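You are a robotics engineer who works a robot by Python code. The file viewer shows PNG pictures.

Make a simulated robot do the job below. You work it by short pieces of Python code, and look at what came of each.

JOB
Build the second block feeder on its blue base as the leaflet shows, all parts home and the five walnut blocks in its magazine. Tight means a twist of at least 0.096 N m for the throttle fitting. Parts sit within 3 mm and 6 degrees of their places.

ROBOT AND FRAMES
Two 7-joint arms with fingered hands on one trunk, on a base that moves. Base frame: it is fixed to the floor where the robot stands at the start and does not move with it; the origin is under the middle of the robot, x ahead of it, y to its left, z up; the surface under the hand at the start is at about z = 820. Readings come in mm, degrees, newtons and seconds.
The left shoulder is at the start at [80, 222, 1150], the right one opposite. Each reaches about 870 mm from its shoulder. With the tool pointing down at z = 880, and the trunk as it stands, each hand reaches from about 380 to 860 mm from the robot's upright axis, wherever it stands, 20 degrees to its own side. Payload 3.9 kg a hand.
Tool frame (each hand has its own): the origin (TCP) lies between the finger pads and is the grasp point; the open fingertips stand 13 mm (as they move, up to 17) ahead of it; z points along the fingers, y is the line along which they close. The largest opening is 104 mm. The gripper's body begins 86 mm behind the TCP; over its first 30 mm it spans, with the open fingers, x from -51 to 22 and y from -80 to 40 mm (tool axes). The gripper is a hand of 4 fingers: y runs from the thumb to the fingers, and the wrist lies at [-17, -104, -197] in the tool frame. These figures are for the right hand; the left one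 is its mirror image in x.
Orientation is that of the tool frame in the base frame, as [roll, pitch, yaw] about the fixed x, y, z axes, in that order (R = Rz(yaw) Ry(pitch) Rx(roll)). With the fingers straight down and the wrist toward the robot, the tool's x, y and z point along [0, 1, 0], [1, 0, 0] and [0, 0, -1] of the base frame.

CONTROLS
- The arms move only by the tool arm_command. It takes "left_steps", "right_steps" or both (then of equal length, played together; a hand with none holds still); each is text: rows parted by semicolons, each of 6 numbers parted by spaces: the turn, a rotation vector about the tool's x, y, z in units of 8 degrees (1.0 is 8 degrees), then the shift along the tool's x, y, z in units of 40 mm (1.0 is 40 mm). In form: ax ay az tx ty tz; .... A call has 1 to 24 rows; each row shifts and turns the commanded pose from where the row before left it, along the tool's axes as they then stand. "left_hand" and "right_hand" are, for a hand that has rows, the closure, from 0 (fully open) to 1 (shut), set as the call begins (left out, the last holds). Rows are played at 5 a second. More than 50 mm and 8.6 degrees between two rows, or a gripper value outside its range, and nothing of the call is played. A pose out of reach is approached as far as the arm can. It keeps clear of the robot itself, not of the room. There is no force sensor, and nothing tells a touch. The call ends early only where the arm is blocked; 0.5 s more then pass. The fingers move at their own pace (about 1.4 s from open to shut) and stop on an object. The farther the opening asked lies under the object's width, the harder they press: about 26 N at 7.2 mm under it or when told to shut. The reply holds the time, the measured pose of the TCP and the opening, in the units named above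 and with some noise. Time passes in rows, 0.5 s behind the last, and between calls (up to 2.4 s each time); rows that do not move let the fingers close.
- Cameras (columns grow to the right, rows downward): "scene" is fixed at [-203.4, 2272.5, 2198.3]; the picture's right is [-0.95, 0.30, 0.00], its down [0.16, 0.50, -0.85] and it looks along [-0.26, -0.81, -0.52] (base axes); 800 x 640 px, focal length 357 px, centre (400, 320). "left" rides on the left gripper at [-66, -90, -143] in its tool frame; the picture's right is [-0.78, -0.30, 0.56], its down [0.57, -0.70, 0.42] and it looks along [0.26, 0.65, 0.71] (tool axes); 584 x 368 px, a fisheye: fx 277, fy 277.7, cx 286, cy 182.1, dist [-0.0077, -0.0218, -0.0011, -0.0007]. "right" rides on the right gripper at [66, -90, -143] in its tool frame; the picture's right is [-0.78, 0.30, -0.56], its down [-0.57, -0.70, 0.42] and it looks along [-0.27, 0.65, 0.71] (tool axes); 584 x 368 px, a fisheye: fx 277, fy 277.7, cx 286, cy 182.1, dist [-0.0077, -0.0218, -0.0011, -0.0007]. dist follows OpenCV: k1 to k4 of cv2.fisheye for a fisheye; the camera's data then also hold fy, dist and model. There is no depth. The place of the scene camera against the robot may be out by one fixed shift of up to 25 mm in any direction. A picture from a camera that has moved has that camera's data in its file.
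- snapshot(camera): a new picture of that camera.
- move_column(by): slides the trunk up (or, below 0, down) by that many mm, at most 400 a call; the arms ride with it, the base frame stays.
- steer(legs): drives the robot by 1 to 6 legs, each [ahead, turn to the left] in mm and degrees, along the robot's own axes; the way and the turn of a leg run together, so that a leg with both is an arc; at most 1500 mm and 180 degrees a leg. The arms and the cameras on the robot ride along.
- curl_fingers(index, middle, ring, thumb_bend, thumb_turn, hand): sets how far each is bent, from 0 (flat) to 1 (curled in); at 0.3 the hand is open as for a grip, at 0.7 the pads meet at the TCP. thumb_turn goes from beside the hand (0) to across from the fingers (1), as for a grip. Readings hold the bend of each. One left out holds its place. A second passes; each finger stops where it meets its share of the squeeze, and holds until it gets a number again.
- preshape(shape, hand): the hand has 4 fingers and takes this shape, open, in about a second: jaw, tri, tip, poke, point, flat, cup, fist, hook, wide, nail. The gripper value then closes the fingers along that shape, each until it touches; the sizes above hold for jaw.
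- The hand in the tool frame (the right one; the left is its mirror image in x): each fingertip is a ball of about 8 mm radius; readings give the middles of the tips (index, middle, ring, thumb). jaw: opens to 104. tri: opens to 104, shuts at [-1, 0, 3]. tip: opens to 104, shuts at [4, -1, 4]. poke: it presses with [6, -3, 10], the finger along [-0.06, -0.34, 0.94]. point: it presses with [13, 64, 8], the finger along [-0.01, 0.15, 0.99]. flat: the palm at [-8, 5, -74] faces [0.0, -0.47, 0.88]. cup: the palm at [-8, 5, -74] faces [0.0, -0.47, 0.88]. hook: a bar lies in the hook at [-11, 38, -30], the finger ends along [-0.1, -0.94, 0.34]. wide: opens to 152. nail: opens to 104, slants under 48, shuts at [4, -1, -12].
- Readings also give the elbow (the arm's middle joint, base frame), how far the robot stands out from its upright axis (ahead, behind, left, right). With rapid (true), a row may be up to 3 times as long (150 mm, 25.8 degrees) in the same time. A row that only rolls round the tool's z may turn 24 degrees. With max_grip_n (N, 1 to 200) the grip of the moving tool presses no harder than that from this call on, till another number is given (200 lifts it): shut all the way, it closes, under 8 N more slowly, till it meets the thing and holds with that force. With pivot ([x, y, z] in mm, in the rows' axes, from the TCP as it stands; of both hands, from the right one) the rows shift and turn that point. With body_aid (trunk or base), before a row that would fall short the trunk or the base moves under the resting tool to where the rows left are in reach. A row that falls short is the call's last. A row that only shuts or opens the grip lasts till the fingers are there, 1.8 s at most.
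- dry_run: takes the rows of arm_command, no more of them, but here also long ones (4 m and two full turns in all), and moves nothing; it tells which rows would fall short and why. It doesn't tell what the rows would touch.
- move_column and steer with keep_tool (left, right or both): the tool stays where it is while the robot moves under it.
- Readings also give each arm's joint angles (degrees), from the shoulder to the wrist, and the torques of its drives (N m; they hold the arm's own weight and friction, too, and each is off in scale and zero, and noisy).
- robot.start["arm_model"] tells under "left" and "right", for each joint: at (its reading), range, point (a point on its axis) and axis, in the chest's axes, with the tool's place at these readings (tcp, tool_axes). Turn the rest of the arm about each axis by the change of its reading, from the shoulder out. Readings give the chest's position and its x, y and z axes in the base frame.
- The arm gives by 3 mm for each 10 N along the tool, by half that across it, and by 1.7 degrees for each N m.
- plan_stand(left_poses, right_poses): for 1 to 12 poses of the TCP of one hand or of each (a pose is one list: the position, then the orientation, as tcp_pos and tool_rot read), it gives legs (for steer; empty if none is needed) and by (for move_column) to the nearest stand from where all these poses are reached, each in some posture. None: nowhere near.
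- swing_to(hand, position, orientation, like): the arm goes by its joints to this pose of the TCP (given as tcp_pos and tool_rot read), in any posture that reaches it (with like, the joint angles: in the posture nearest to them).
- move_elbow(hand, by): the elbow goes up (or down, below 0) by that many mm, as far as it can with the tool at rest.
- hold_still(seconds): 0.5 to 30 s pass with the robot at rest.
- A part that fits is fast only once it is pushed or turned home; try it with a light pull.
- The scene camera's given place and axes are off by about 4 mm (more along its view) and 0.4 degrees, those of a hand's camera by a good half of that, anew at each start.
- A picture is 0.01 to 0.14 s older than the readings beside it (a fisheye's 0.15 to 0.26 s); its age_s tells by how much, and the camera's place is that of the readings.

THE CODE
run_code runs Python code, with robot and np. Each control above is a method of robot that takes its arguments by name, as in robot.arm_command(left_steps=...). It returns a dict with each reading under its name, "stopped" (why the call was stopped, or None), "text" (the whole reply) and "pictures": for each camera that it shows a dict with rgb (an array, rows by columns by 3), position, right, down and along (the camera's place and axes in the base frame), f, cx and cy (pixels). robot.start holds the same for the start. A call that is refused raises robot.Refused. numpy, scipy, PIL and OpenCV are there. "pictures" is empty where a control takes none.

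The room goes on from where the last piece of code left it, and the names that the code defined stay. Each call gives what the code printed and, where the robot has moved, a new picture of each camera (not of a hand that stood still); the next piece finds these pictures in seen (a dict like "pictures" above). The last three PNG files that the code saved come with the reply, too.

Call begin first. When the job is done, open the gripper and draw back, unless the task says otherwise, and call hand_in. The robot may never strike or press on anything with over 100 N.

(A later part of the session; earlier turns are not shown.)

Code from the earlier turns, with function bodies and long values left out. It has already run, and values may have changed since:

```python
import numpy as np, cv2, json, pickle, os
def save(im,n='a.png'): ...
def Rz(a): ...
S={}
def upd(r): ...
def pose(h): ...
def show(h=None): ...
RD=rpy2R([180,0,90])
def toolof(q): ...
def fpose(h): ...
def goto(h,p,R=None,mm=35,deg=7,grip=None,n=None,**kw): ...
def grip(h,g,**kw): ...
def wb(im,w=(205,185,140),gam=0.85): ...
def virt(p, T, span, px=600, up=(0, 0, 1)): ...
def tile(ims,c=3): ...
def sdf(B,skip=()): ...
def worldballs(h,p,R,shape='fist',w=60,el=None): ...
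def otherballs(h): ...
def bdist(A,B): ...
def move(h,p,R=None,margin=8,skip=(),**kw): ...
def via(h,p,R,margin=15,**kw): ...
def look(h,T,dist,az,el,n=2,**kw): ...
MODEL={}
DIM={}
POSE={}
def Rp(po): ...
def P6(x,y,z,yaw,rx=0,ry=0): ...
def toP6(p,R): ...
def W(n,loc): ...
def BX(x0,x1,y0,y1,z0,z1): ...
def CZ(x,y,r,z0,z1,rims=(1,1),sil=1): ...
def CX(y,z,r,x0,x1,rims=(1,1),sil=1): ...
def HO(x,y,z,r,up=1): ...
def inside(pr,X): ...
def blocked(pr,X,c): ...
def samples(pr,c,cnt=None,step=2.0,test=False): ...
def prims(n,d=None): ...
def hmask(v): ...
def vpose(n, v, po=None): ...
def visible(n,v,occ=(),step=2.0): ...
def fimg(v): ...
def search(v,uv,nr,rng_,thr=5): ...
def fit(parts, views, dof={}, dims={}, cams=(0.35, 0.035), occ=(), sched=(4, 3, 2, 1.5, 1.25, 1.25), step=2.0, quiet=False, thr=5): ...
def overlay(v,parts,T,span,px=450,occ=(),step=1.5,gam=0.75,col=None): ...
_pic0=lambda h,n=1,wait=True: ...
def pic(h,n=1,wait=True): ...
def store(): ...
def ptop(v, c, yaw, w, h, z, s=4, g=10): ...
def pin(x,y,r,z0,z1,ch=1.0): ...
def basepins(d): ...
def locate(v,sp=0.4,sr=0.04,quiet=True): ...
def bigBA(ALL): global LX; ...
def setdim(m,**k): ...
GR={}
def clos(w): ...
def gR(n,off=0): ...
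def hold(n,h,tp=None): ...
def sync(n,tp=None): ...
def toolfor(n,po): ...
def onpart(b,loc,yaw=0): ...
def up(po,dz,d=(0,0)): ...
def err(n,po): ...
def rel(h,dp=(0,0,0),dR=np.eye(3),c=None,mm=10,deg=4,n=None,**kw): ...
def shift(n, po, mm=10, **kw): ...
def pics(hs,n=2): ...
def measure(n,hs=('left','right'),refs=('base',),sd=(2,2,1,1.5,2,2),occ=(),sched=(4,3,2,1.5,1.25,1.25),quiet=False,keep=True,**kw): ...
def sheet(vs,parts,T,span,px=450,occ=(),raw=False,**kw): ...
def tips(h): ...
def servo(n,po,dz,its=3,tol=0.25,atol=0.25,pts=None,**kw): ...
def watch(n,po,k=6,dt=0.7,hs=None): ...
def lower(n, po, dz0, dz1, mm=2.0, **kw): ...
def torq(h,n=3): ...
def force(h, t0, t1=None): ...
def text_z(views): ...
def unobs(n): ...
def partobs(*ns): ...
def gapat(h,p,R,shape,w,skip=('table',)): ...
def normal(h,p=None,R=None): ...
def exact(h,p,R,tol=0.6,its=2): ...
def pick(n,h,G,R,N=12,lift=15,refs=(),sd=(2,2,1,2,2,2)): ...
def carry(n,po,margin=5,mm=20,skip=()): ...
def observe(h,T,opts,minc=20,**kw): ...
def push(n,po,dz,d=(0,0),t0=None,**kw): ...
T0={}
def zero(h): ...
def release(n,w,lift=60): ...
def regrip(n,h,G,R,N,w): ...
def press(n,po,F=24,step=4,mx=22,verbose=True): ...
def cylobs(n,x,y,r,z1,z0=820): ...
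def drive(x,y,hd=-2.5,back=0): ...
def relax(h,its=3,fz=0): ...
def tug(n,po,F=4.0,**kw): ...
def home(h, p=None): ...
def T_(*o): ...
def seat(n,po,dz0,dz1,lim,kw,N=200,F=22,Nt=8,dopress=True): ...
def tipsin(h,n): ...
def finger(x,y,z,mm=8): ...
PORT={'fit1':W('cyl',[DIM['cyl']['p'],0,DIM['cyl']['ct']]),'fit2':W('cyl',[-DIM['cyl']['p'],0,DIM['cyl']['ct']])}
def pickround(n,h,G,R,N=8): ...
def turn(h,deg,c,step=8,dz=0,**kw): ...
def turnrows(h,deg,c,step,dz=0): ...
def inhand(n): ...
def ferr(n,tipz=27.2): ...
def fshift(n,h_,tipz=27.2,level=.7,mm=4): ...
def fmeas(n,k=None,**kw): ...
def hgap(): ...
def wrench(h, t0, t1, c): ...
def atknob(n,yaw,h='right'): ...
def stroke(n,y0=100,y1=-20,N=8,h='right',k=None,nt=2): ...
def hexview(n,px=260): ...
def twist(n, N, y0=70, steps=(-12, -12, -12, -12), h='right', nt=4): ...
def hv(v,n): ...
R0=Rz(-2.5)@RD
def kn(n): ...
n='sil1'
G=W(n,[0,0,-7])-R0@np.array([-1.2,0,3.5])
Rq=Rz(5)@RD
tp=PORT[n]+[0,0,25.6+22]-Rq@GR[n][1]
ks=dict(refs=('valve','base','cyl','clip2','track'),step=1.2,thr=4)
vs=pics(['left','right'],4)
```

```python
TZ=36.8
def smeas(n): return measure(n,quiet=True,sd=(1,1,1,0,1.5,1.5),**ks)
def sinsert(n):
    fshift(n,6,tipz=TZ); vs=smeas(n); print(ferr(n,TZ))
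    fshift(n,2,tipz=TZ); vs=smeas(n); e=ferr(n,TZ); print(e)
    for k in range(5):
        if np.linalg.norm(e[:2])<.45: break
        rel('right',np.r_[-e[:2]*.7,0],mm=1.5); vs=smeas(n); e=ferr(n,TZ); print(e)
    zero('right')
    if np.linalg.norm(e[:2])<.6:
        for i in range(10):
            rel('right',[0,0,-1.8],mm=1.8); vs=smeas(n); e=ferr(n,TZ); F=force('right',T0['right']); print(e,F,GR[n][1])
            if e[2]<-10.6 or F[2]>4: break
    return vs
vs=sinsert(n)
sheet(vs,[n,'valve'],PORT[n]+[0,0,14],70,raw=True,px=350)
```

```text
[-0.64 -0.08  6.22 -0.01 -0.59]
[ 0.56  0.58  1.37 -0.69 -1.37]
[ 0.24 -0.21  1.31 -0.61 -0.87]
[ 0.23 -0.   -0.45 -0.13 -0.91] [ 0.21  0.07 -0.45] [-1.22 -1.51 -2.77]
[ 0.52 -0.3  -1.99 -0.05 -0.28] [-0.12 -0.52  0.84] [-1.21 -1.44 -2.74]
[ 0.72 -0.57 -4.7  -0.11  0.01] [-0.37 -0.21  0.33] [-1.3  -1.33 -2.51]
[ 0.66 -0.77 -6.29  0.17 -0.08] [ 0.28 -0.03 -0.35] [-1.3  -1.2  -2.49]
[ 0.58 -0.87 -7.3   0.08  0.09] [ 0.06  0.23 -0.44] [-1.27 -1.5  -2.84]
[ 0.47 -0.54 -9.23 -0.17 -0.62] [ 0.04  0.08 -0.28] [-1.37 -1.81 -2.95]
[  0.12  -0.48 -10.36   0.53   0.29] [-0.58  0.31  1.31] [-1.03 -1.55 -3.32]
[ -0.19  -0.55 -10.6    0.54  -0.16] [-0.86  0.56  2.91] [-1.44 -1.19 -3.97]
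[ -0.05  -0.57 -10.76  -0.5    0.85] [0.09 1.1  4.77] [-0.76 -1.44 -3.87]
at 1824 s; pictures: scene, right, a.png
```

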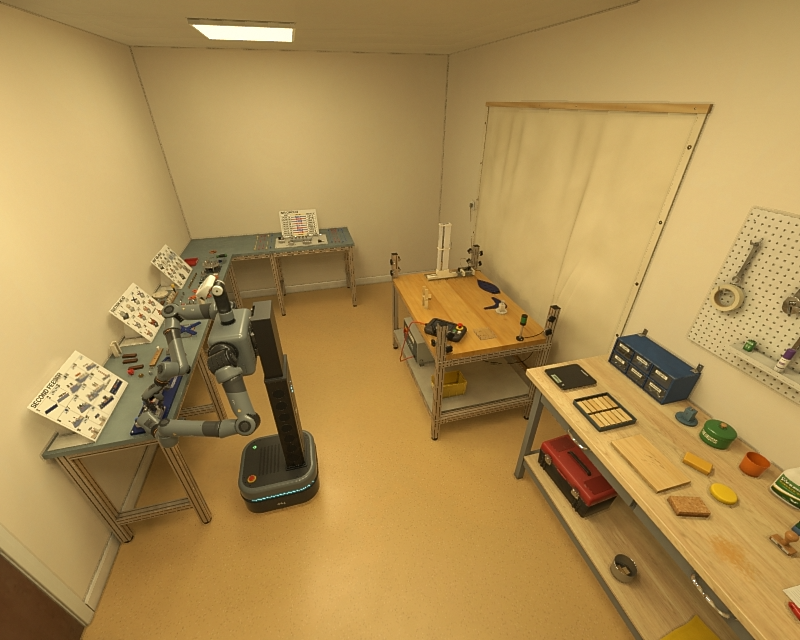

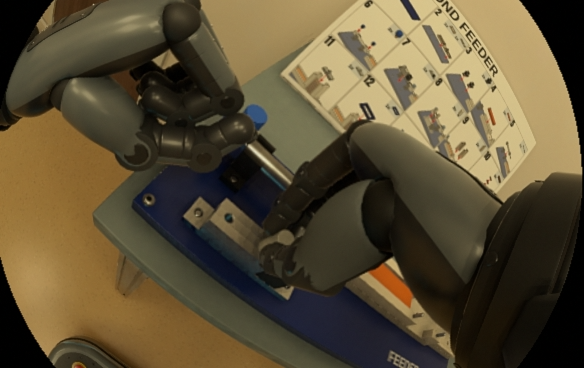

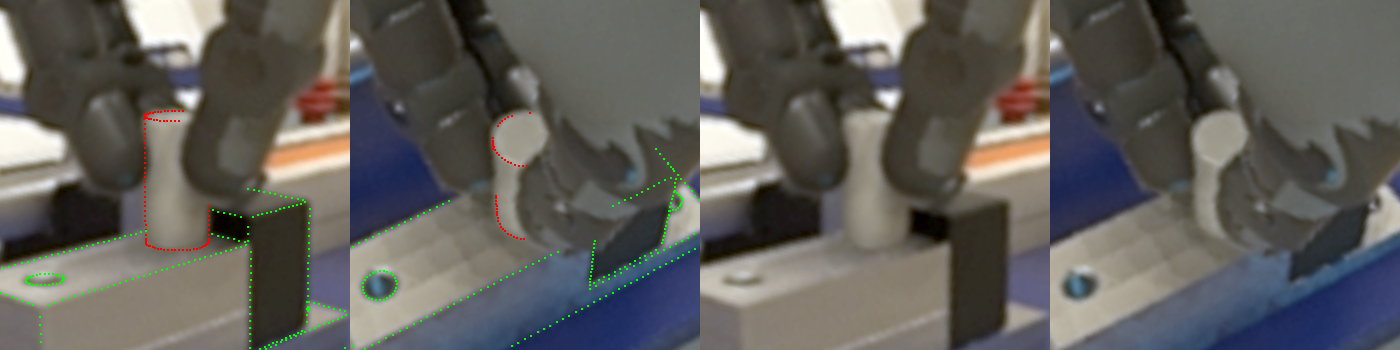

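```python
def spress(n,Fm=15,N=20):
    grip('right',1.0,max_grip_n=N); upd(robot.hold_still(seconds=.5)); d=0
    for i in range(7):
        rel('right',[0,0,-1.8],mm=1.8); d+=1.8; vs=smeas(n); e=ferr(n,TZ); F=force('right',T0['right']); print(e,F,GR[n][1])
        if F[2]>Fm or GR[n][1][2]<-7: break
    relax('right'); grip('right',1.0,max_grip_n=8); relax('right'); vs=smeas(n); print('rest',ferr(n,TZ),force('right',T0['right'])); d=0
    for i in range(4):
        rel('right',[0,0,1.0],mm=1.0); d+=1; vs=smeas(n); e=ferr(n,TZ); F=force('right',T0['right']); print('pull',e,F,GR[n][1])
        if F[2]<-3: break
    rel('right',[0,0,-d],mm=1.5)
    return vs
vs=spress(n)
sheet(vs,[n,'valve'],PORT[n]+[0,0,14],70,raw=True,px=350)
```

```text
[ -0.23  -0.43 -10.27   0.1    0.64] [-2.28 -0.86  8.15] [-0.92 -1.08 -4.73]
[-0.51 -0.24 -9.76 -0.32  0.61] [-1.61 -0.63 11.62] [-0.68 -1.57 -5.56]
[-0.65 -0.41 -9.67 -0.31  1.2 ] [-0.92 -0.06 12.89] [-0.54 -1.7  -5.68]
[  0.13  -0.91 -10.77  -0.67   1.5 ] [-1.43 -0.98 16.57] [-0.92 -1.25 -4.79]
rest [-0.55 -0.43 -8.74 -0.82  1.69] [-0.06  0.81  1.61]
pull [-0.88 -0.25 -8.75 -0.88  1.53] [-0.2   0.17 -1.21] [-0.22 -2.14 -5.03]
pull [-0.24 -0.68 -9.8  -0.87  1.43] [-0.68 -0.32 -2.09] [-0.73 -1.56 -3.85]
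pull [  0.04  -0.63 -10.54  -0.89   0.5 ] [-1.14  0.   -5.1 ] [-1.29 -1.55 -2.88]
at 1836 s; pictures: scene, a.png
```

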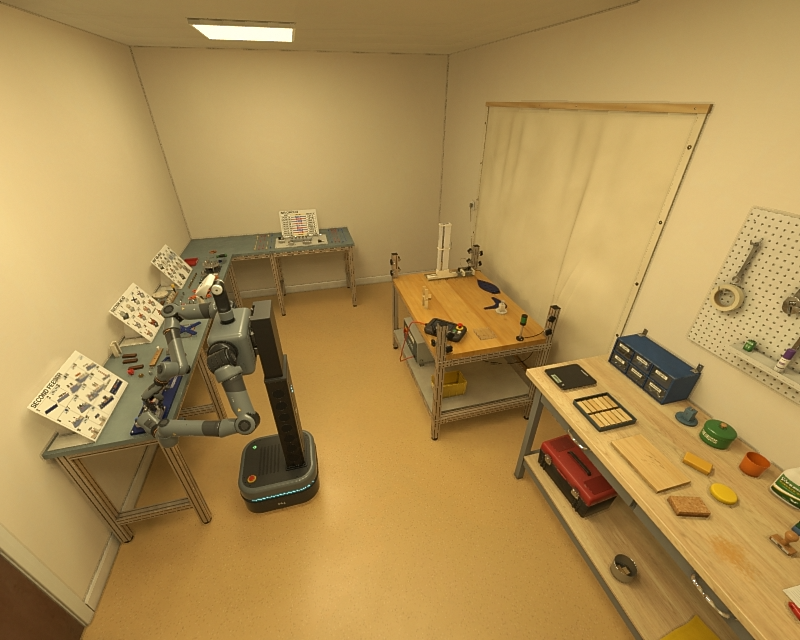

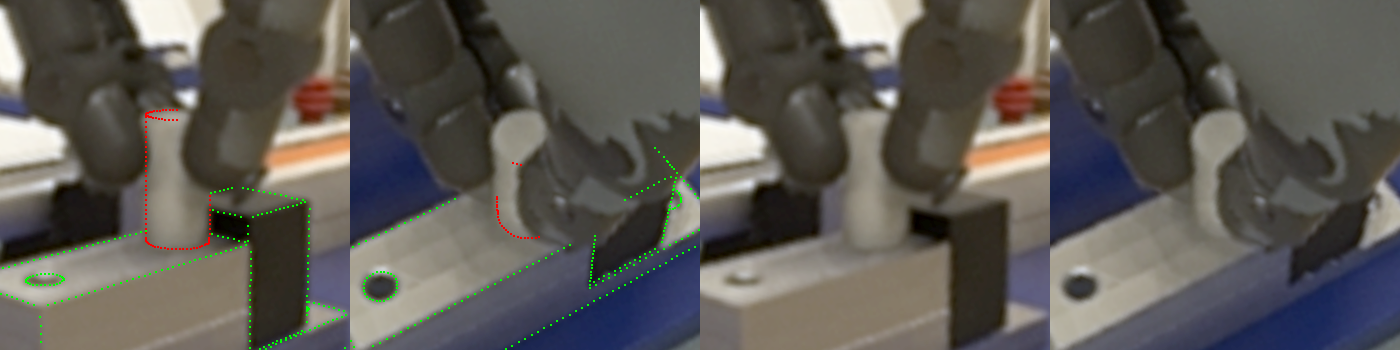

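```python
release(n,26,45)
POSE[n]=P6(*(PORT[n]+[0,0,25.7]),0)
vs=measure(n,sd=(.7,.7,1,0,1,1),**ks); print(ferr(n,TZ)); partobs(n)
sheet(vs,[n,'valve'],PORT[n]+[0,0,14],70,raw=True,px=350)
n='sil2'
rel('right',[0,0,45],mm=20)
move('left',pose('left')[0]+[-5,30,0])
move('right',[640,450,985],R0)
G=W(n,[0,0,-7])-R0@np.array([-1.2,0,3.5])
move('right',G+[0,0,110],R0,margin=10); move('right',G+[0,0,50],R0,margin=10)
v2=measure(n,['right'],refs=('rack','weight'),sd=(1.5,1.5,.4,0,0,0),step=1.2)
G=W(n,[0,0,-7])-R0@np.array([-1.2,0,3.5]); print(gapat('right',G,R0,'tri',26,skip=(n,)))
save(overlay(v2[0],[n,'rack','weight'],POSE[n][:3],110),'b.png')
```

```text
sil1 [582.09 686.65 893.89   0.    -1.29  -0.43] leaf [1, 69]
[  0.5   -1.   -10.92  -0.43   1.29]
sil2 [726.62  69.64 860.29   0.     0.     0.  ] leaf [1]
(12.0, 'rack#0')
at 1848 s; pictures: scene, right, left, a.png, b.png
```

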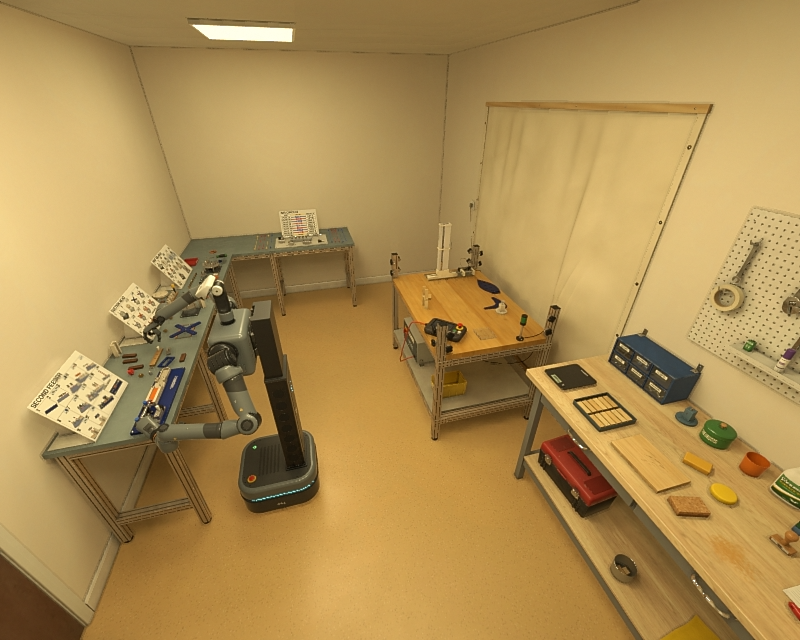

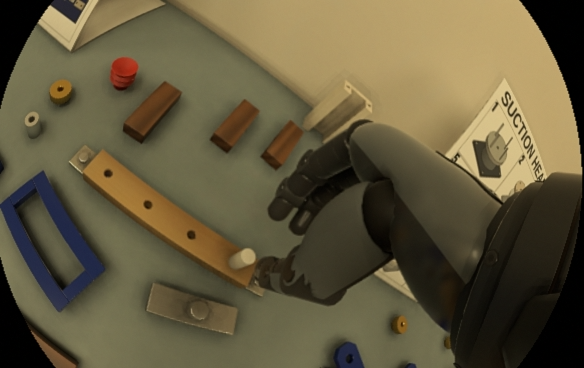

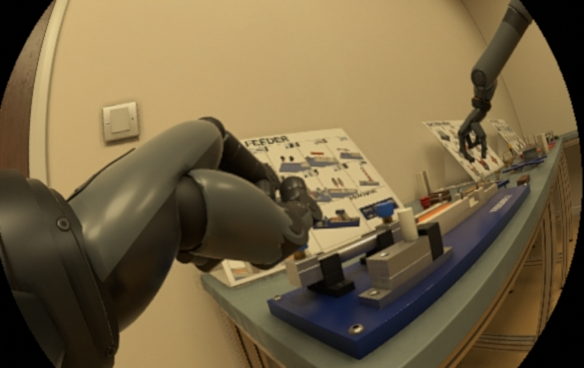

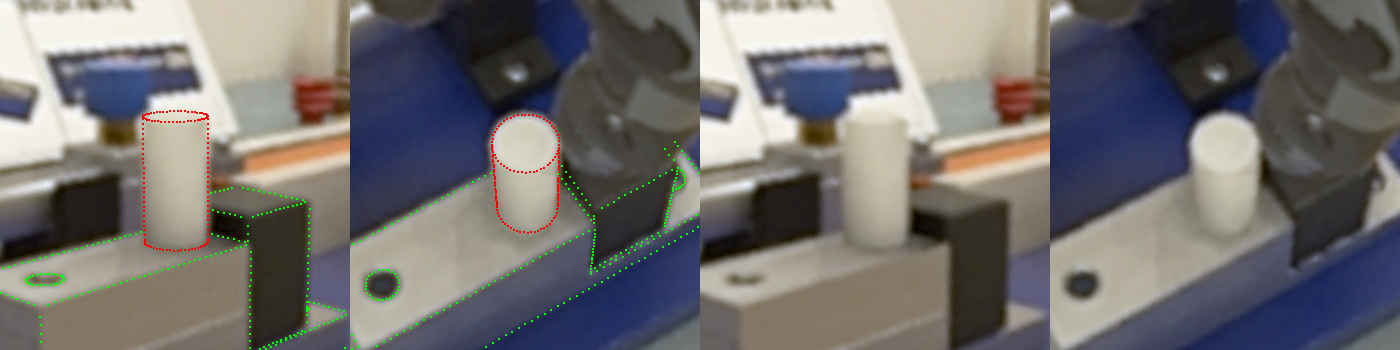

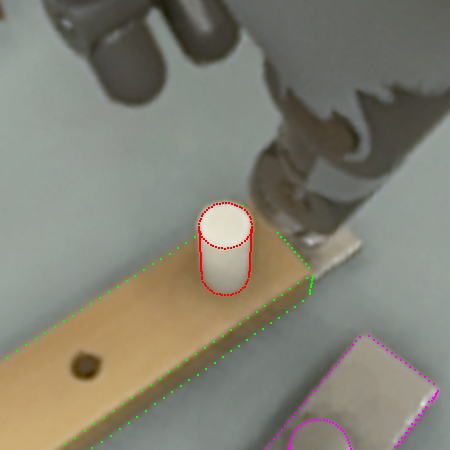

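```python
pickround(n,'right',G,R0)
vs=measure(n,['right'],refs=('rack','weight'),sd=(1,1,1,0,1.5,1.5),step=1.2)
rel('right',[0,0,70],mm=15)
move('right',[640,450,985],Rz(5)@RD,mm=25)
Rq=Rz(0)@RD
tp=PORT[n]+[0,0,25.6+22]-Rq@GR[n][1]
print(gapat('right',tp-[0,0,22],Rq,'tri',26))
move('right',tp+[0,0,45],Rq,mm=25); move('right',tp,Rq,mm=15); sync(n); print(hgap())
ks=dict(refs=('valve','base','cyl','clip2','track','sil1'),step=1.2,thr=4)
vs=measure(n,sd=(1,1,1,0,2,2),**ks); print(ferr(n,TZ))
sheet(vs,[n,'valve','sil1'],PORT[n]+[0,0,22],80,raw=True,px=350); show()
```

```text
at [-0.13  0.03 -0.91]
right w 4.6 [[8.0, 8.6, 4.2], [-11.1, 7.8, 3.3], [-30.0, -6.4, -62.8], [0.2, -12.7, 2.6]] [0.69, 0.7, 1.0, 0.67, 1.0]
[ 0.78 -0.72 -0.77] [ 0.47 -0.43 -0.34] [ 0.83 -0.75 -0.48] [ 0.93 -1.08 -0.78] sil2 [726.37  70.26 897.53  -0.03  -1.19   0.25] leaf [1] in hand [-1.39 -0.21 -3.34]
(13.1, 'valve#1')
42.6
sil2 [583.75 721.25 916.9    2.43  -1.7   -0.91] leaf [0, 68] in hand [-0.28 -1.19 -4.69]
[ 0.96 -0.51 12.26 -0.98  1.66]
left [600.6, 785.5, 901.2] [121.5, 19.5, 41.1] w 0.0 q [-21.5, 31.3, 3.3, 118.5, 123.2, -38.4, -68.3] elb [122.5, 1001.1, 964.1]
right [584.1, 721.6, 912.4] [-179.9, -0.3, 89.8] w 4.6 q [87.9, 28.0, -97.8, 116.4, 43.2, -80.0, 115.5] elb [487.1, 369.2, 1213.5]
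base [117.0, 633.5, -2.5] chest [119.7, 631.1, 1200.6] t 1868.6
at 1869 s; pictures: scene, right, a.png
```

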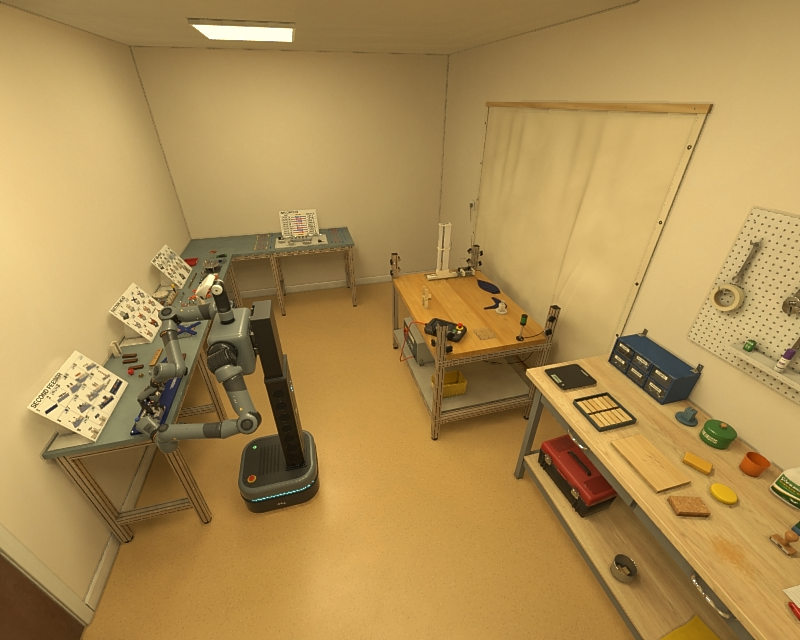

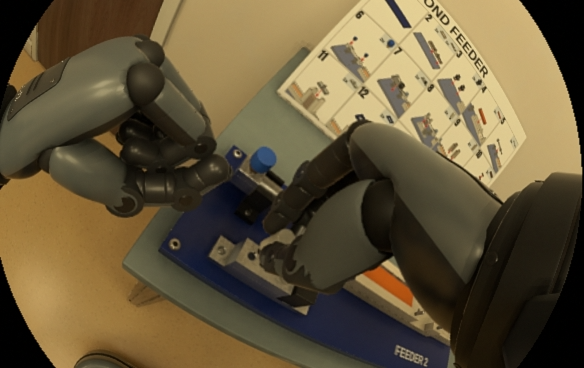

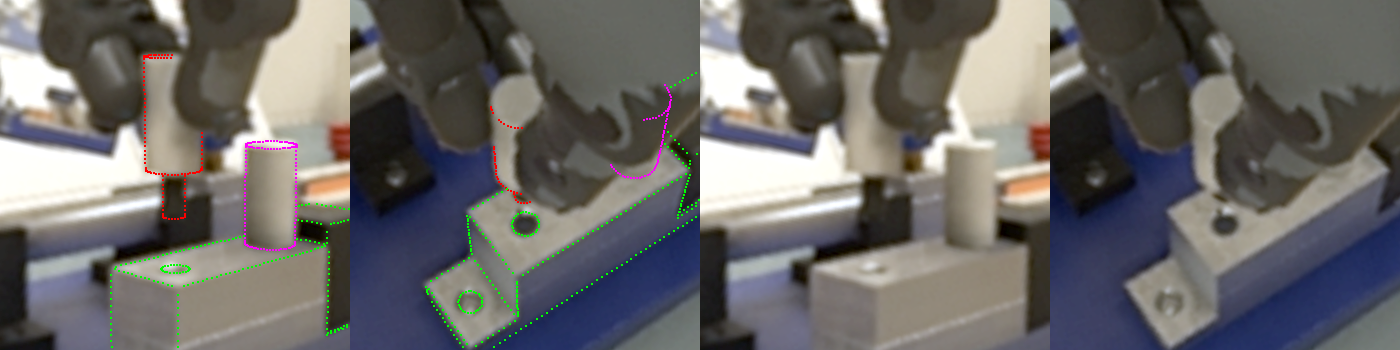

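```python
vs=sinsert(n)
sheet(vs,[n,'valve','sil1'],PORT[n]+[0,0,14],70,raw=True,px=350)
```

```text
[ 0.36 -0.87  6.28 -0.41  0.88]
[ 0.05 -0.25  1.35 -0.81  1.26]
[ 0.61  0.07 -1.43 -1.33  0.21] [-0.07  0.2  -0.11] [-0.65 -1.07 -3.74]
[ 1.12 -0.42 -2.75 -1.64  0.73] [ 0.59  0.   -0.74] [-0.77 -0.92 -3.69]
[ 1.01 -0.98 -5.03 -1.72  0.42] [-0.04 -0.1  -0.09] [-0.82 -0.85 -3.6 ]
[ 1.06 -0.89 -6.25 -1.96  0.67] [ 0.35  0.16 -0.57] [-0.55 -1.14 -4.17]
[ 1.15 -0.5  -8.25 -2.14  0.43] [ 0.36  0.07 -0.24] [-0.61 -1.38 -3.87]
[ 0.93 -0.47 -9.72 -2.18  0.83] [ 0.46 -0.13 -0.07] [-0.69 -1.29 -4.36]
[  1.3   -1.08 -10.8   -2.95   1.36] [0.74 0.75 1.51] [-0.35 -1.18 -4.33]
at 1880 s; pictures: scene, right, a.png
```

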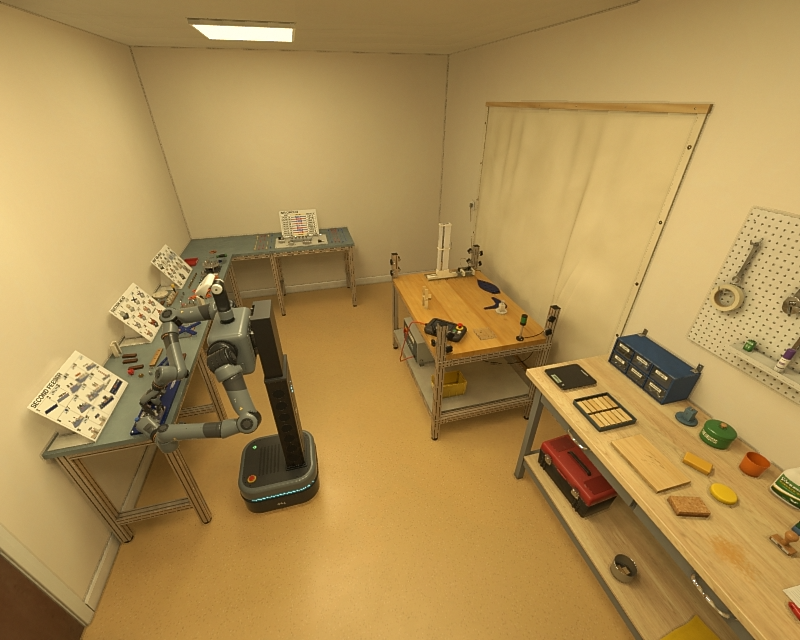

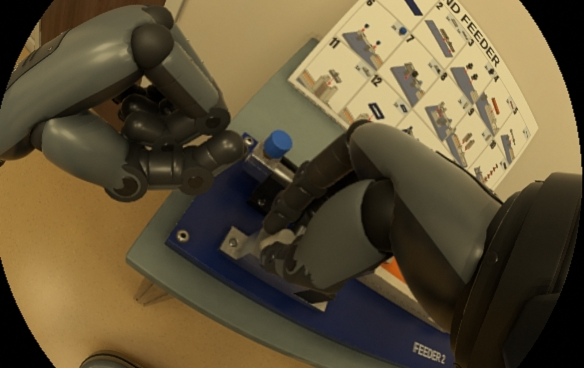

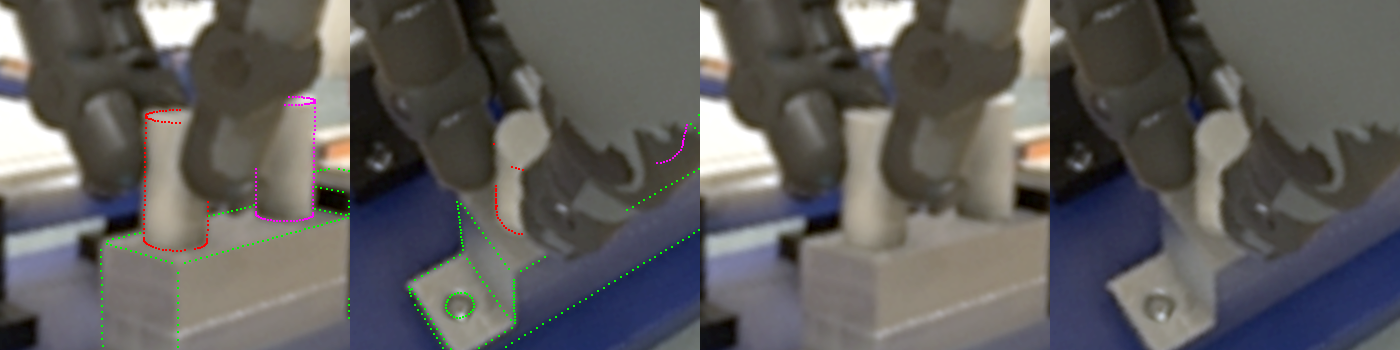

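```python
vs=spress(n)
release(n,26,50)
POSE[n]=P6(*(PORT[n]+[0,0,25.7]),0)
vs=measure(n,sd=(.7,.7,1,0,1,1),**ks); print(ferr(n,TZ)); partobs(n); store()
sheet(vs,[n,'valve','sil1'],(PORT[n]+PORT['sil1'])/2+[0,0,10],90,raw=True,px=350)
```

```text
[  1.79  -1.24 -10.89  -1.71   1.2 ] [ 1.02 -0.11  3.59] [-0.69 -0.18 -4.65]
[  1.78  -1.34 -10.89  -1.56   1.68] [ 1.33 -1.22  6.36] [-0.58 -0.06 -4.8 ]
[  1.77  -1.4  -10.85  -2.12   1.81] [ 1.29 -1.86  9.85] [-0.55 -0.33 -4.99]
[  1.29  -1.09 -10.74  -1.78   1.7 ] [ 1.48 -2.1  11.32] [-0.28 -0.84 -5.56]
[  1.11  -1.02 -10.71  -1.98   2.02] [ 0.83 -2.91 15.1 ] [ 0.04 -1.29 -5.8 ]
rest [  1.06  -0.74 -10.57  -2.3    1.94] [ 0.75  1.97 -0.29]
pull [  1.61  -1.21 -10.71  -2.62   1.89] [ 0.43  2.6  -1.89] [-0.45 -0.78 -4.2 ]
pull [  2.05  -1.5  -10.75  -3.18   2.12] [ 0.98  3.02 -2.23] [-0.58 -0.7  -4.09]
pull [  1.51  -0.94 -10.73  -2.58   1.5 ] [ 0.41  2.85 -3.39] [-0.42 -0.74 -3.95]
sil2 [583.44 720.57 893.84   0.    -0.42  -1.21] leaf [0, 68]
[  0.8   -0.4  -10.82  -1.21   0.42]
at 1895 s; pictures: scene, right, a.png
```

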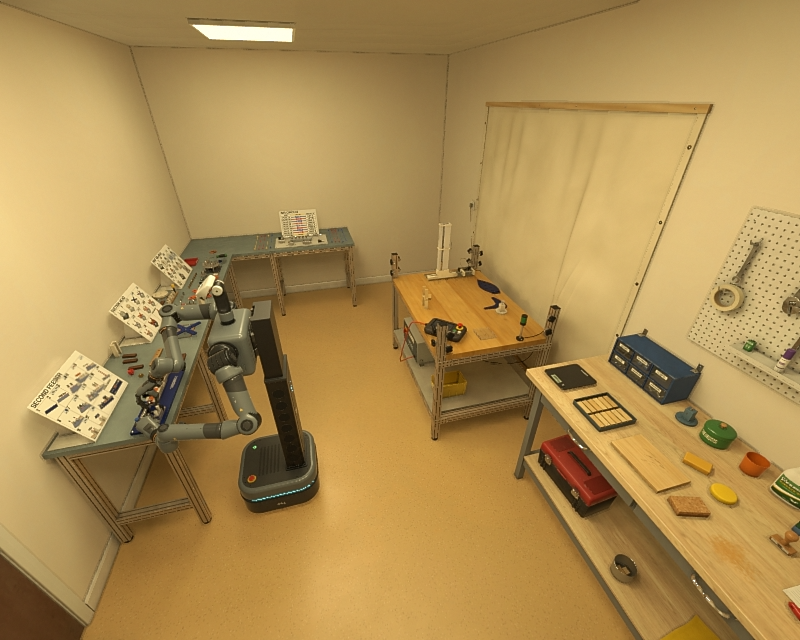

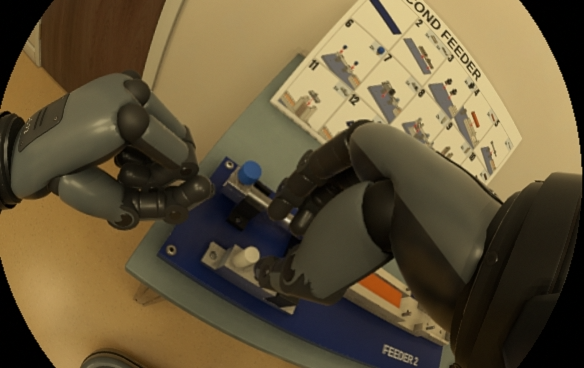

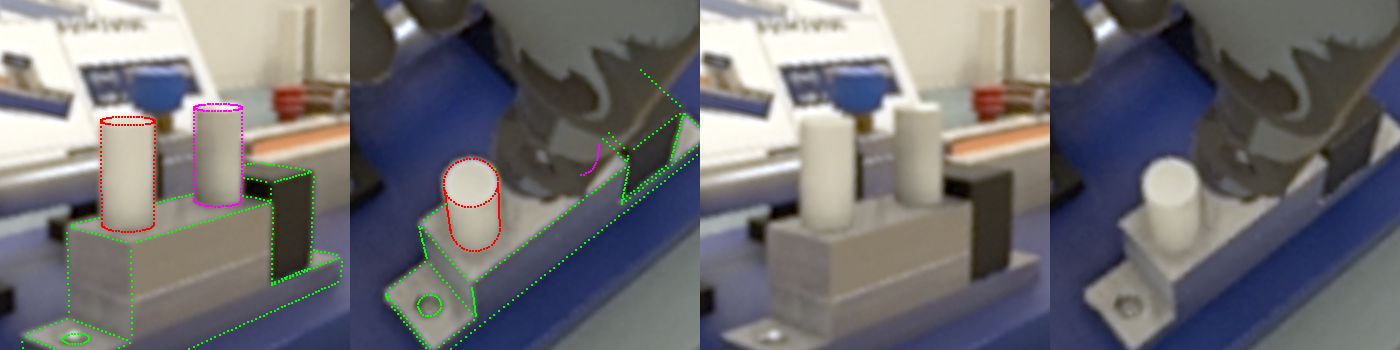

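```python
Rq=Rz(0)@RD; G=W(n,[0,0,-8])-Rq@np.array([-1.0,-1.0,3.5])
goto('right',G+[0,0,12],Rq,mm=12); exact('right',G+[0,0,12],Rq); goto('right',G,Rq,mm=4); zero('right')
grip('right',1.0,max_grip_n=10); upd(robot.hold_still(seconds=.7)); hold(n,'right'); print(force('right',T0['right'])); relax('right')
grip('right',1.0,max_grip_n=200); upd(robot.hold_still(seconds=.5))
for i in range(8):
    rel('right',[0,0,-1.8],mm=1.8); F=force('right',T0['right']); print(F,fpose('right')[0]-G)
    if F[2]>20: break
relax('right'); grip('right',1.0,max_grip_n=10); relax('right'); print('rest',force('right',T0['right'])); d=0
hold(n,'right'); vs=smeas(n); print(ferr(n,TZ))
for i in range(5):
    rel('right',[0,0,1.0],mm=1.0); d+=1; upd(robot.hold_still(seconds=.5)); F=force('right',T0['right']); print('pull',F,fpose('right')[0]-G)
    if F[2]<-4.5: break
vs=smeas(n); print(ferr(n,TZ))
rel('right',[0,0,-d],mm=1.5); release(n,26,50)
POSE[n]=P6(*(PORT[n]+[0,0,25.7]),0)
vs=measure(n,sd=(.7,.7,1,0,1,1),**ks); print(ferr(n,TZ)); partobs(n); store()
sheet(vs,[n,'valve','sil1'],(PORT[n]+PORT['sil1'])/2+[0,0,10],90,raw=True,px=350)
```

```text
[ 0.18  0.55 -0.83]
[0.38 1.53 1.98] [-0.72 -0.41 -0.29]
[-0.55 -0.81  6.97] [-0.51 -0.9   0.02]
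[0.07 0.83 9.71] [ 0.4  -0.93  0.23]
[-0.27 -0.11 12.95] [ 0.44 -0.96 -0.07]
[-0.9   0.17 16.1 ] [ 0.27 -0.63 -1.45]
[-1.54 -0.71 18.81] [-0.78  0.21 -2.57]
[-1.98 -2.39 22.14] [-0.03  0.11 -2.24]
rest [0.38 1.09 0.12]
[  0.7   -0.66 -10.38   0.02   0.55]
pull [ 0.88  1.1  -0.34] [ 0.08  0.25 -1.06]
pull [ 0.31  0.43 -0.45] [-0.57  0.38  1.13]
pull [ 0.64  0.83 -0.63] [-1.01  0.64  1.82]
pull [ 0.86  0.4  -0.8 ] [0.4  0.38 1.93]
pull [ 0.58  0.57 -0.75] [0.46 0.69 3.13]
[ 0.56 -0.45 -6.84  0.7   0.47]
sil2 [583.74 720.33 893.57   0.    -1.02  -1.26] leaf [0, 64]
[  1.13  -1.02 -11.08  -1.26   1.02]
at 1921 s; pictures: scene, a.png
```

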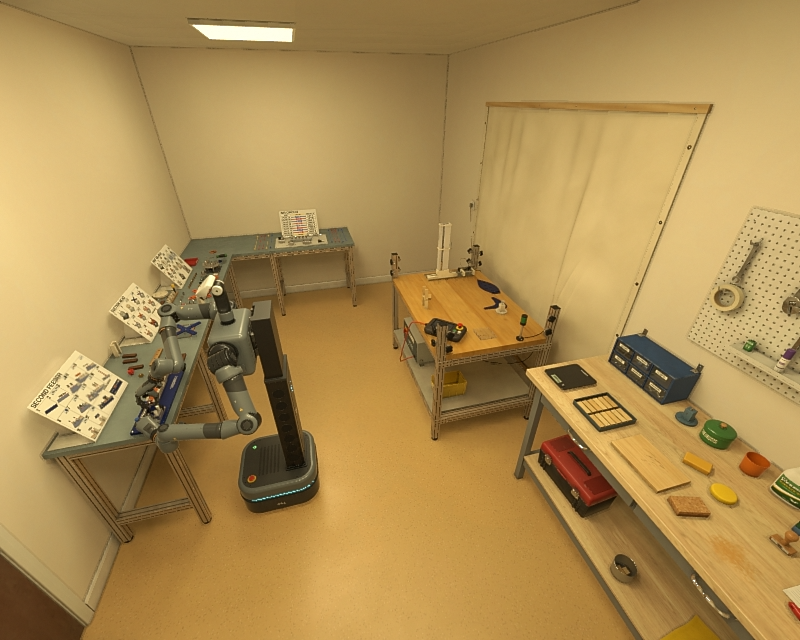

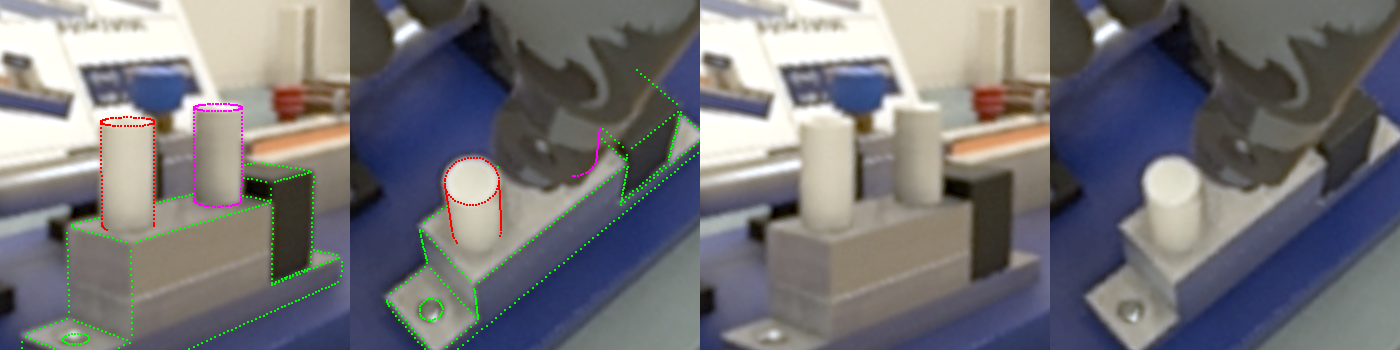

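```python
def regrab(n,N=10):
    G=W(n,[0,0,-8])-Rq@np.array([-1.0,-1.0,3.5])
    goto('right',G+[0,0,12],Rq,mm=12); exact('right',G+[0,0,12],Rq); goto('right',G,Rq,mm=4); zero('right')
    grip('right',1.0,max_grip_n=N); upd(robot.hold_still(seconds=.7)); hold(n,'right'); return G
def log(tag,n):
    vs=smeas(n); F=force('right',T0['right']); print(tag,ferr(n,TZ),'F',F,'hand',(fpose('right')[0]-G).round(1)); return F,vs
G=regrab(n,14); log('grip',n)
for i in range(8):
    rel('right',[0,0,-1.8],mm=1.8); F,vs=log('press',n)
    if F[2]>16: break
for i in range(16):
    rel('right',[0,0,1.5 if F[2]>4 else .8],mm=1.5); F,vs=log('up',n)
    if F[2]<-3.8 or ferr(n,TZ)[2]>-8.5 and F[2]<1: break
sheet(vs,[n,'valve','sil1'],(PORT[n]+PORT['sil1'])/2+[0,0,10],90,raw=True,px=350)
```

```text
grip [  0.83  -0.36 -10.06   0.37  -0.2 ] F [-0.02  0.47 -0.1 ] hand [0.4 0.  0.5]
press [  0.73  -0.36 -10.52  -0.56  -0.34] F [-1.39  0.42  4.03] hand [0.1 0.7 0.2]
press [  0.74  -0.3  -10.53  -0.25  -0.37] F [-1.11  1.34  5.81] hand [0.3 0.6 0.1]
press [  0.52  -0.39 -10.47  -0.42   0.64] F [-1.02  0.65  9.65] hand [ 0.1  0.7 -0.2]
press [  0.84  -0.66 -10.62  -0.82   1.  ] F [-1.42  0.33 11.59] hand [ 0.   0.6 -0.5]
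press [  1.17  -1.03 -10.72  -1.33   1.83] F [-1.92 -0.19 15.64] hand [-0.7  1.2 -1.2]
press [  1.42  -1.25 -10.9   -1.73   2.49] F [-1.86 -0.42 17.15] hand [-0.6  1.  -1.7]
up [  1.2   -1.14 -10.76  -1.68   2.55] F [-1.75 -0.33 15.27] hand [-0.4  1.2 -1.4]
up [  1.27  -1.09 -10.67  -1.84   2.31] F [-1.88 -1.31 11.77] hand [-0.8  1.4 -1.6]
up [  1.52  -1.35 -10.69  -1.94   2.58] F [-1.68  0.02 10.03] hand [-0.9  1.3 -1.5]
up [  1.56  -1.39 -10.68  -2.15   2.74] F [-1.56 -0.25  6.89] hand [-1.3  0.7 -1.2]
up [  1.68  -1.44 -10.65  -2.1    2.65] F [-1.82 -0.44  4.89] hand [-1.2  1.  -0.9]
up [  1.74  -1.58 -10.89  -2.02   2.55] F [-1.94 -0.15  3.16] hand [-1.4  1.1 -0.7]
up [  1.82  -1.55 -10.98  -1.43   2.19] F [-2.75  0.03  1.49] hand [-0.8  0.4 -0.2]
up [  1.15  -0.93 -10.79  -1.75   1.74] F [-1.89  1.76  0.58] hand [-1.1  0.9  0.3]
up [  1.14  -0.96 -10.78  -1.83   2.18] F [-2.47  0.68 -0.81] hand [-0.5  1.   0.8]
up [  1.29  -1.12 -10.67  -1.83   2.64] F [-3.03  0.61 -2.09] hand [-0.3  1.1  1.1]
up [  1.38  -1.22 -10.68  -2.07   2.76] F [-0.71  2.37 -3.55] hand [0.7 0.1 2. ]
up [ 1.41 -0.8  -9.85 -1.84  1.22] F [-1.68  0.45 -4.7 ] hand [ 0.7 -0.3  1.8]
at 1945 s; pictures: scene, right, a.png
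```

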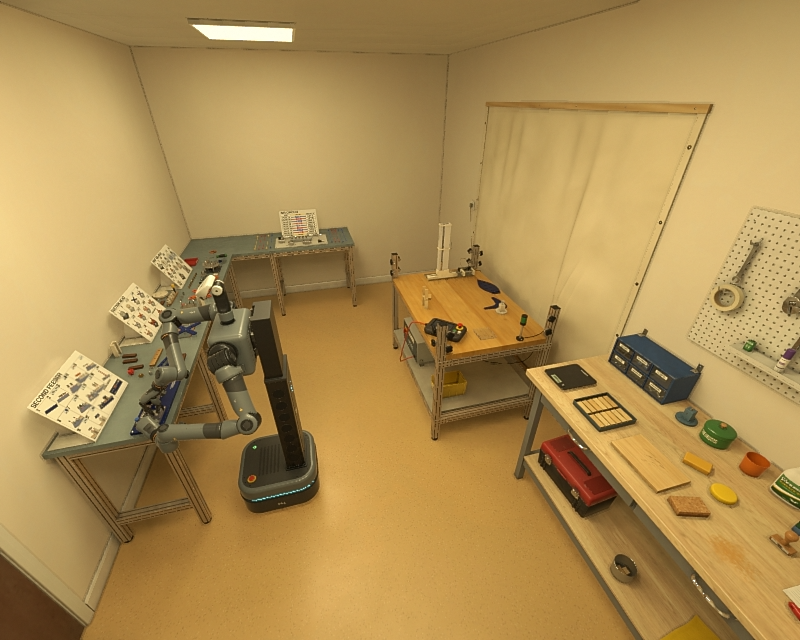

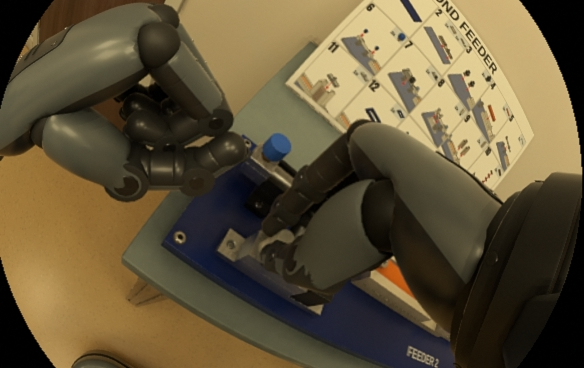

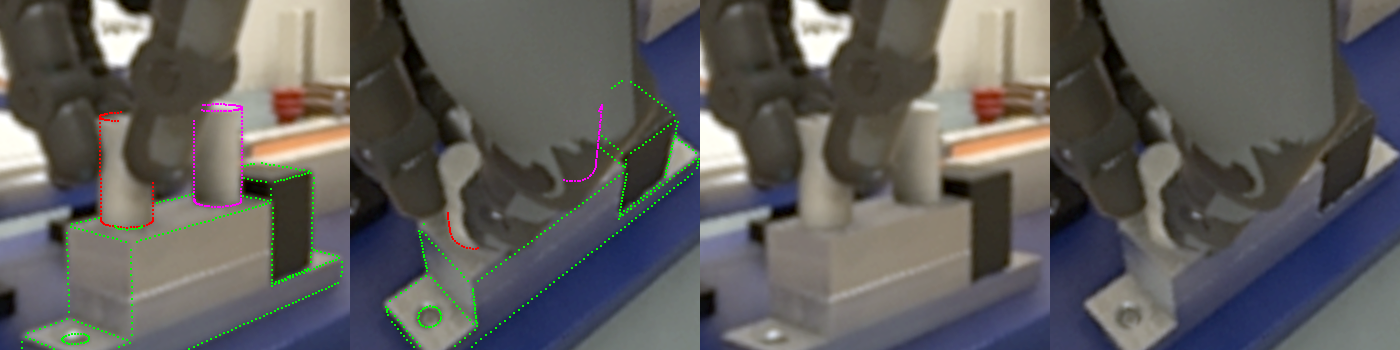

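```python
def pressoff(n,Fm,h='right',step=1.8,mx=14):
    for i in range(mx):
        rel(h,[0,0,-step],mm=step); F=force(h,T0[h])
        if F[2]>Fm: break
    print('pressed',F)
    for i in range(mx+4):
        rel(h,[0,0,1.5],mm=1.5); F=force(h,T0[h])
        if F[2]<4: break
    print('unloaded',F)
pressoff(n,17)
release(n,26,30)
POSE[n]=P6(*(PORT[n]+[0,0,25.7]),0)
n='sil1'
move('right',W(n,[0,0,30]),Rq,margin=3,mm=15)
G=regrab(n,14); log('grip',n); pressoff(n,17); release(n,26,55)
POSE[n]=P6(*(PORT[n]+[0,0,25.7]),0)
vs=pics(['left','right'],3)
fit(['sil1','sil2','valve','base','cyl','track'],vs,dof={k:(.5,.5,1,0,1,1) for k in('sil1','sil2')},step=1.2,thr=4,quiet=True)
print(ferr('sil1',TZ),ferr('sil2',TZ)); partobs('sil1','sil2'); store()
sheet(vs,['sil1','sil2','valve'],(PORT['sil2']+PORT['sil1'])/2+[0,0,10],90,raw=True,px=350)
```

```text
pressed [-2.8  -0.66 17.1 ]
unloaded [-0.79  2.78  2.08]
grip [  1.22  -1.53 -10.79  -0.89   3.04] F [-2.44  0.17 -0.33] hand [-0.6  0.8 -0.2]
pressed [-2.98 -3.83 18.56]
unloaded [-0.84 -0.16  3.33]
[  1.17  -0.56 -10.75   0.02   0.9 ] [  1.25  -0.65 -10.43  -0.47   0.7 ]
at 1969 s; pictures: scene, right, a.png
```

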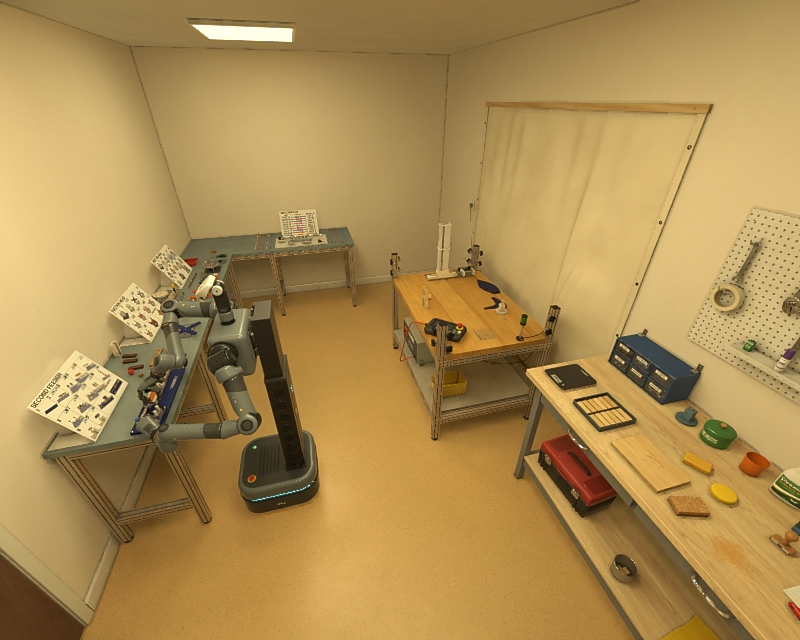

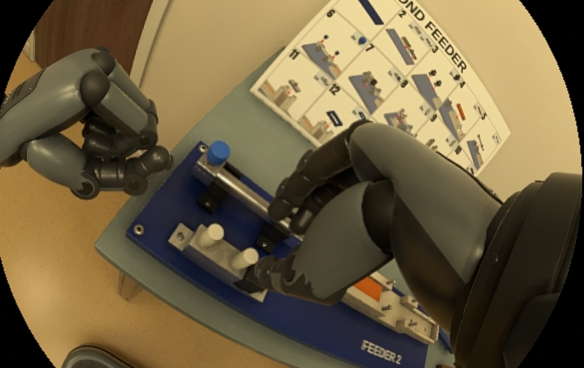

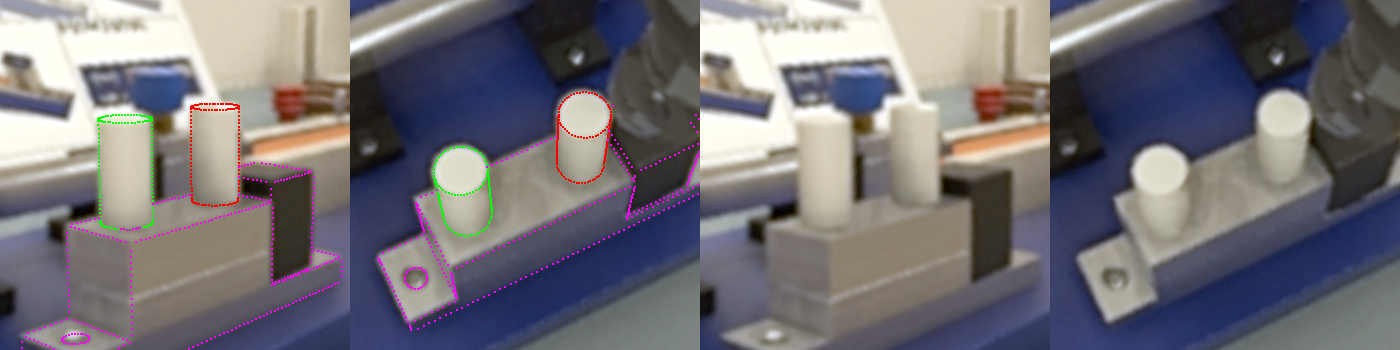

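```python
rel('right',[0,0,20],mm=20)
upd(robot.preshape(shape='poke',hand='right')); tips('right')
def poke(T,Fm=18,h='right',R=None,step=1.8,mx=16,pic_=False):
    tipl=np.array(S[h+'_fingertips'][0]); R=Rq if R is None else R
    P=np.asarray(T)+[0,0,8]-R@tipl
    goto(h,P+[0,0,25],R,mm=15); goto(h,P+[0,0,5],R,mm=8); exact(h,P+[0,0,5],R); zero(h); d=0
    for i in range(mx):
        rel(h,[0,0,-step],mm=step); d+=step; F=force(h,T0[h])
        if F[2]>Fm or fpose(h)[0][2]<P[2]-6: break
    p,RR=fpose(h); print('poke',d,F,p+RR@np.array(S[h+'_fingertips'][0])-T)
    vs=pics(['left','right'],1) if pic_ else None
    rel(h,[0,0,d+20],mm=6); return vs
print(gapat('right',W('sil1',[0,0,40]),Rq,'fist',0))
va=poke(W('sil1',[0,0,0]),pic_=True); vb=poke(W('sil2',[0,0,0]),pic_=True)
rel('right',[0,0,30],mm=15)
vs=pics(['left','right'],3)
fit(['sil1','sil2','valve','base','cyl','track'],vs,dof={k:(.5,.5,1,0,1,1) for k in('sil1','sil2')},step=1.2,thr=4,quiet=True)
print(ferr('sil1',TZ),ferr('sil2',TZ))
Tm=(PORT['sil2']+PORT['sil1'])/2+[0,0,20]
save(tile([wb(virt(v,Tm,110,400)['rgb'],gam=.7) for v in (va[0],vb[0],vs[0])],3))
```

```text
right w 0.0 [[6.2, -4.1, 1.3], [-10.9, -3.0, -39.5], [-29.6, -7.0, -48.9], [17.2, 2.9, -33.4]] [0.72, 0.89, 0.92, 1.0, 0.85]
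(49.4, 'sil2#0')
poke 12.600000000000001 [ 1.32  0.49 -1.46] [15.71  1.27 -5.24]
poke 14.400000000000002 [ 3.21 -1.28 18.24] [1.34 0.34 8.87]
[  0.17  -0.99 -10.97  -0.2    1.76] [  1.15  -0.79 -10.72  -1.49   1.28]
at 1994 s; pictures: scene, right, a.png
```

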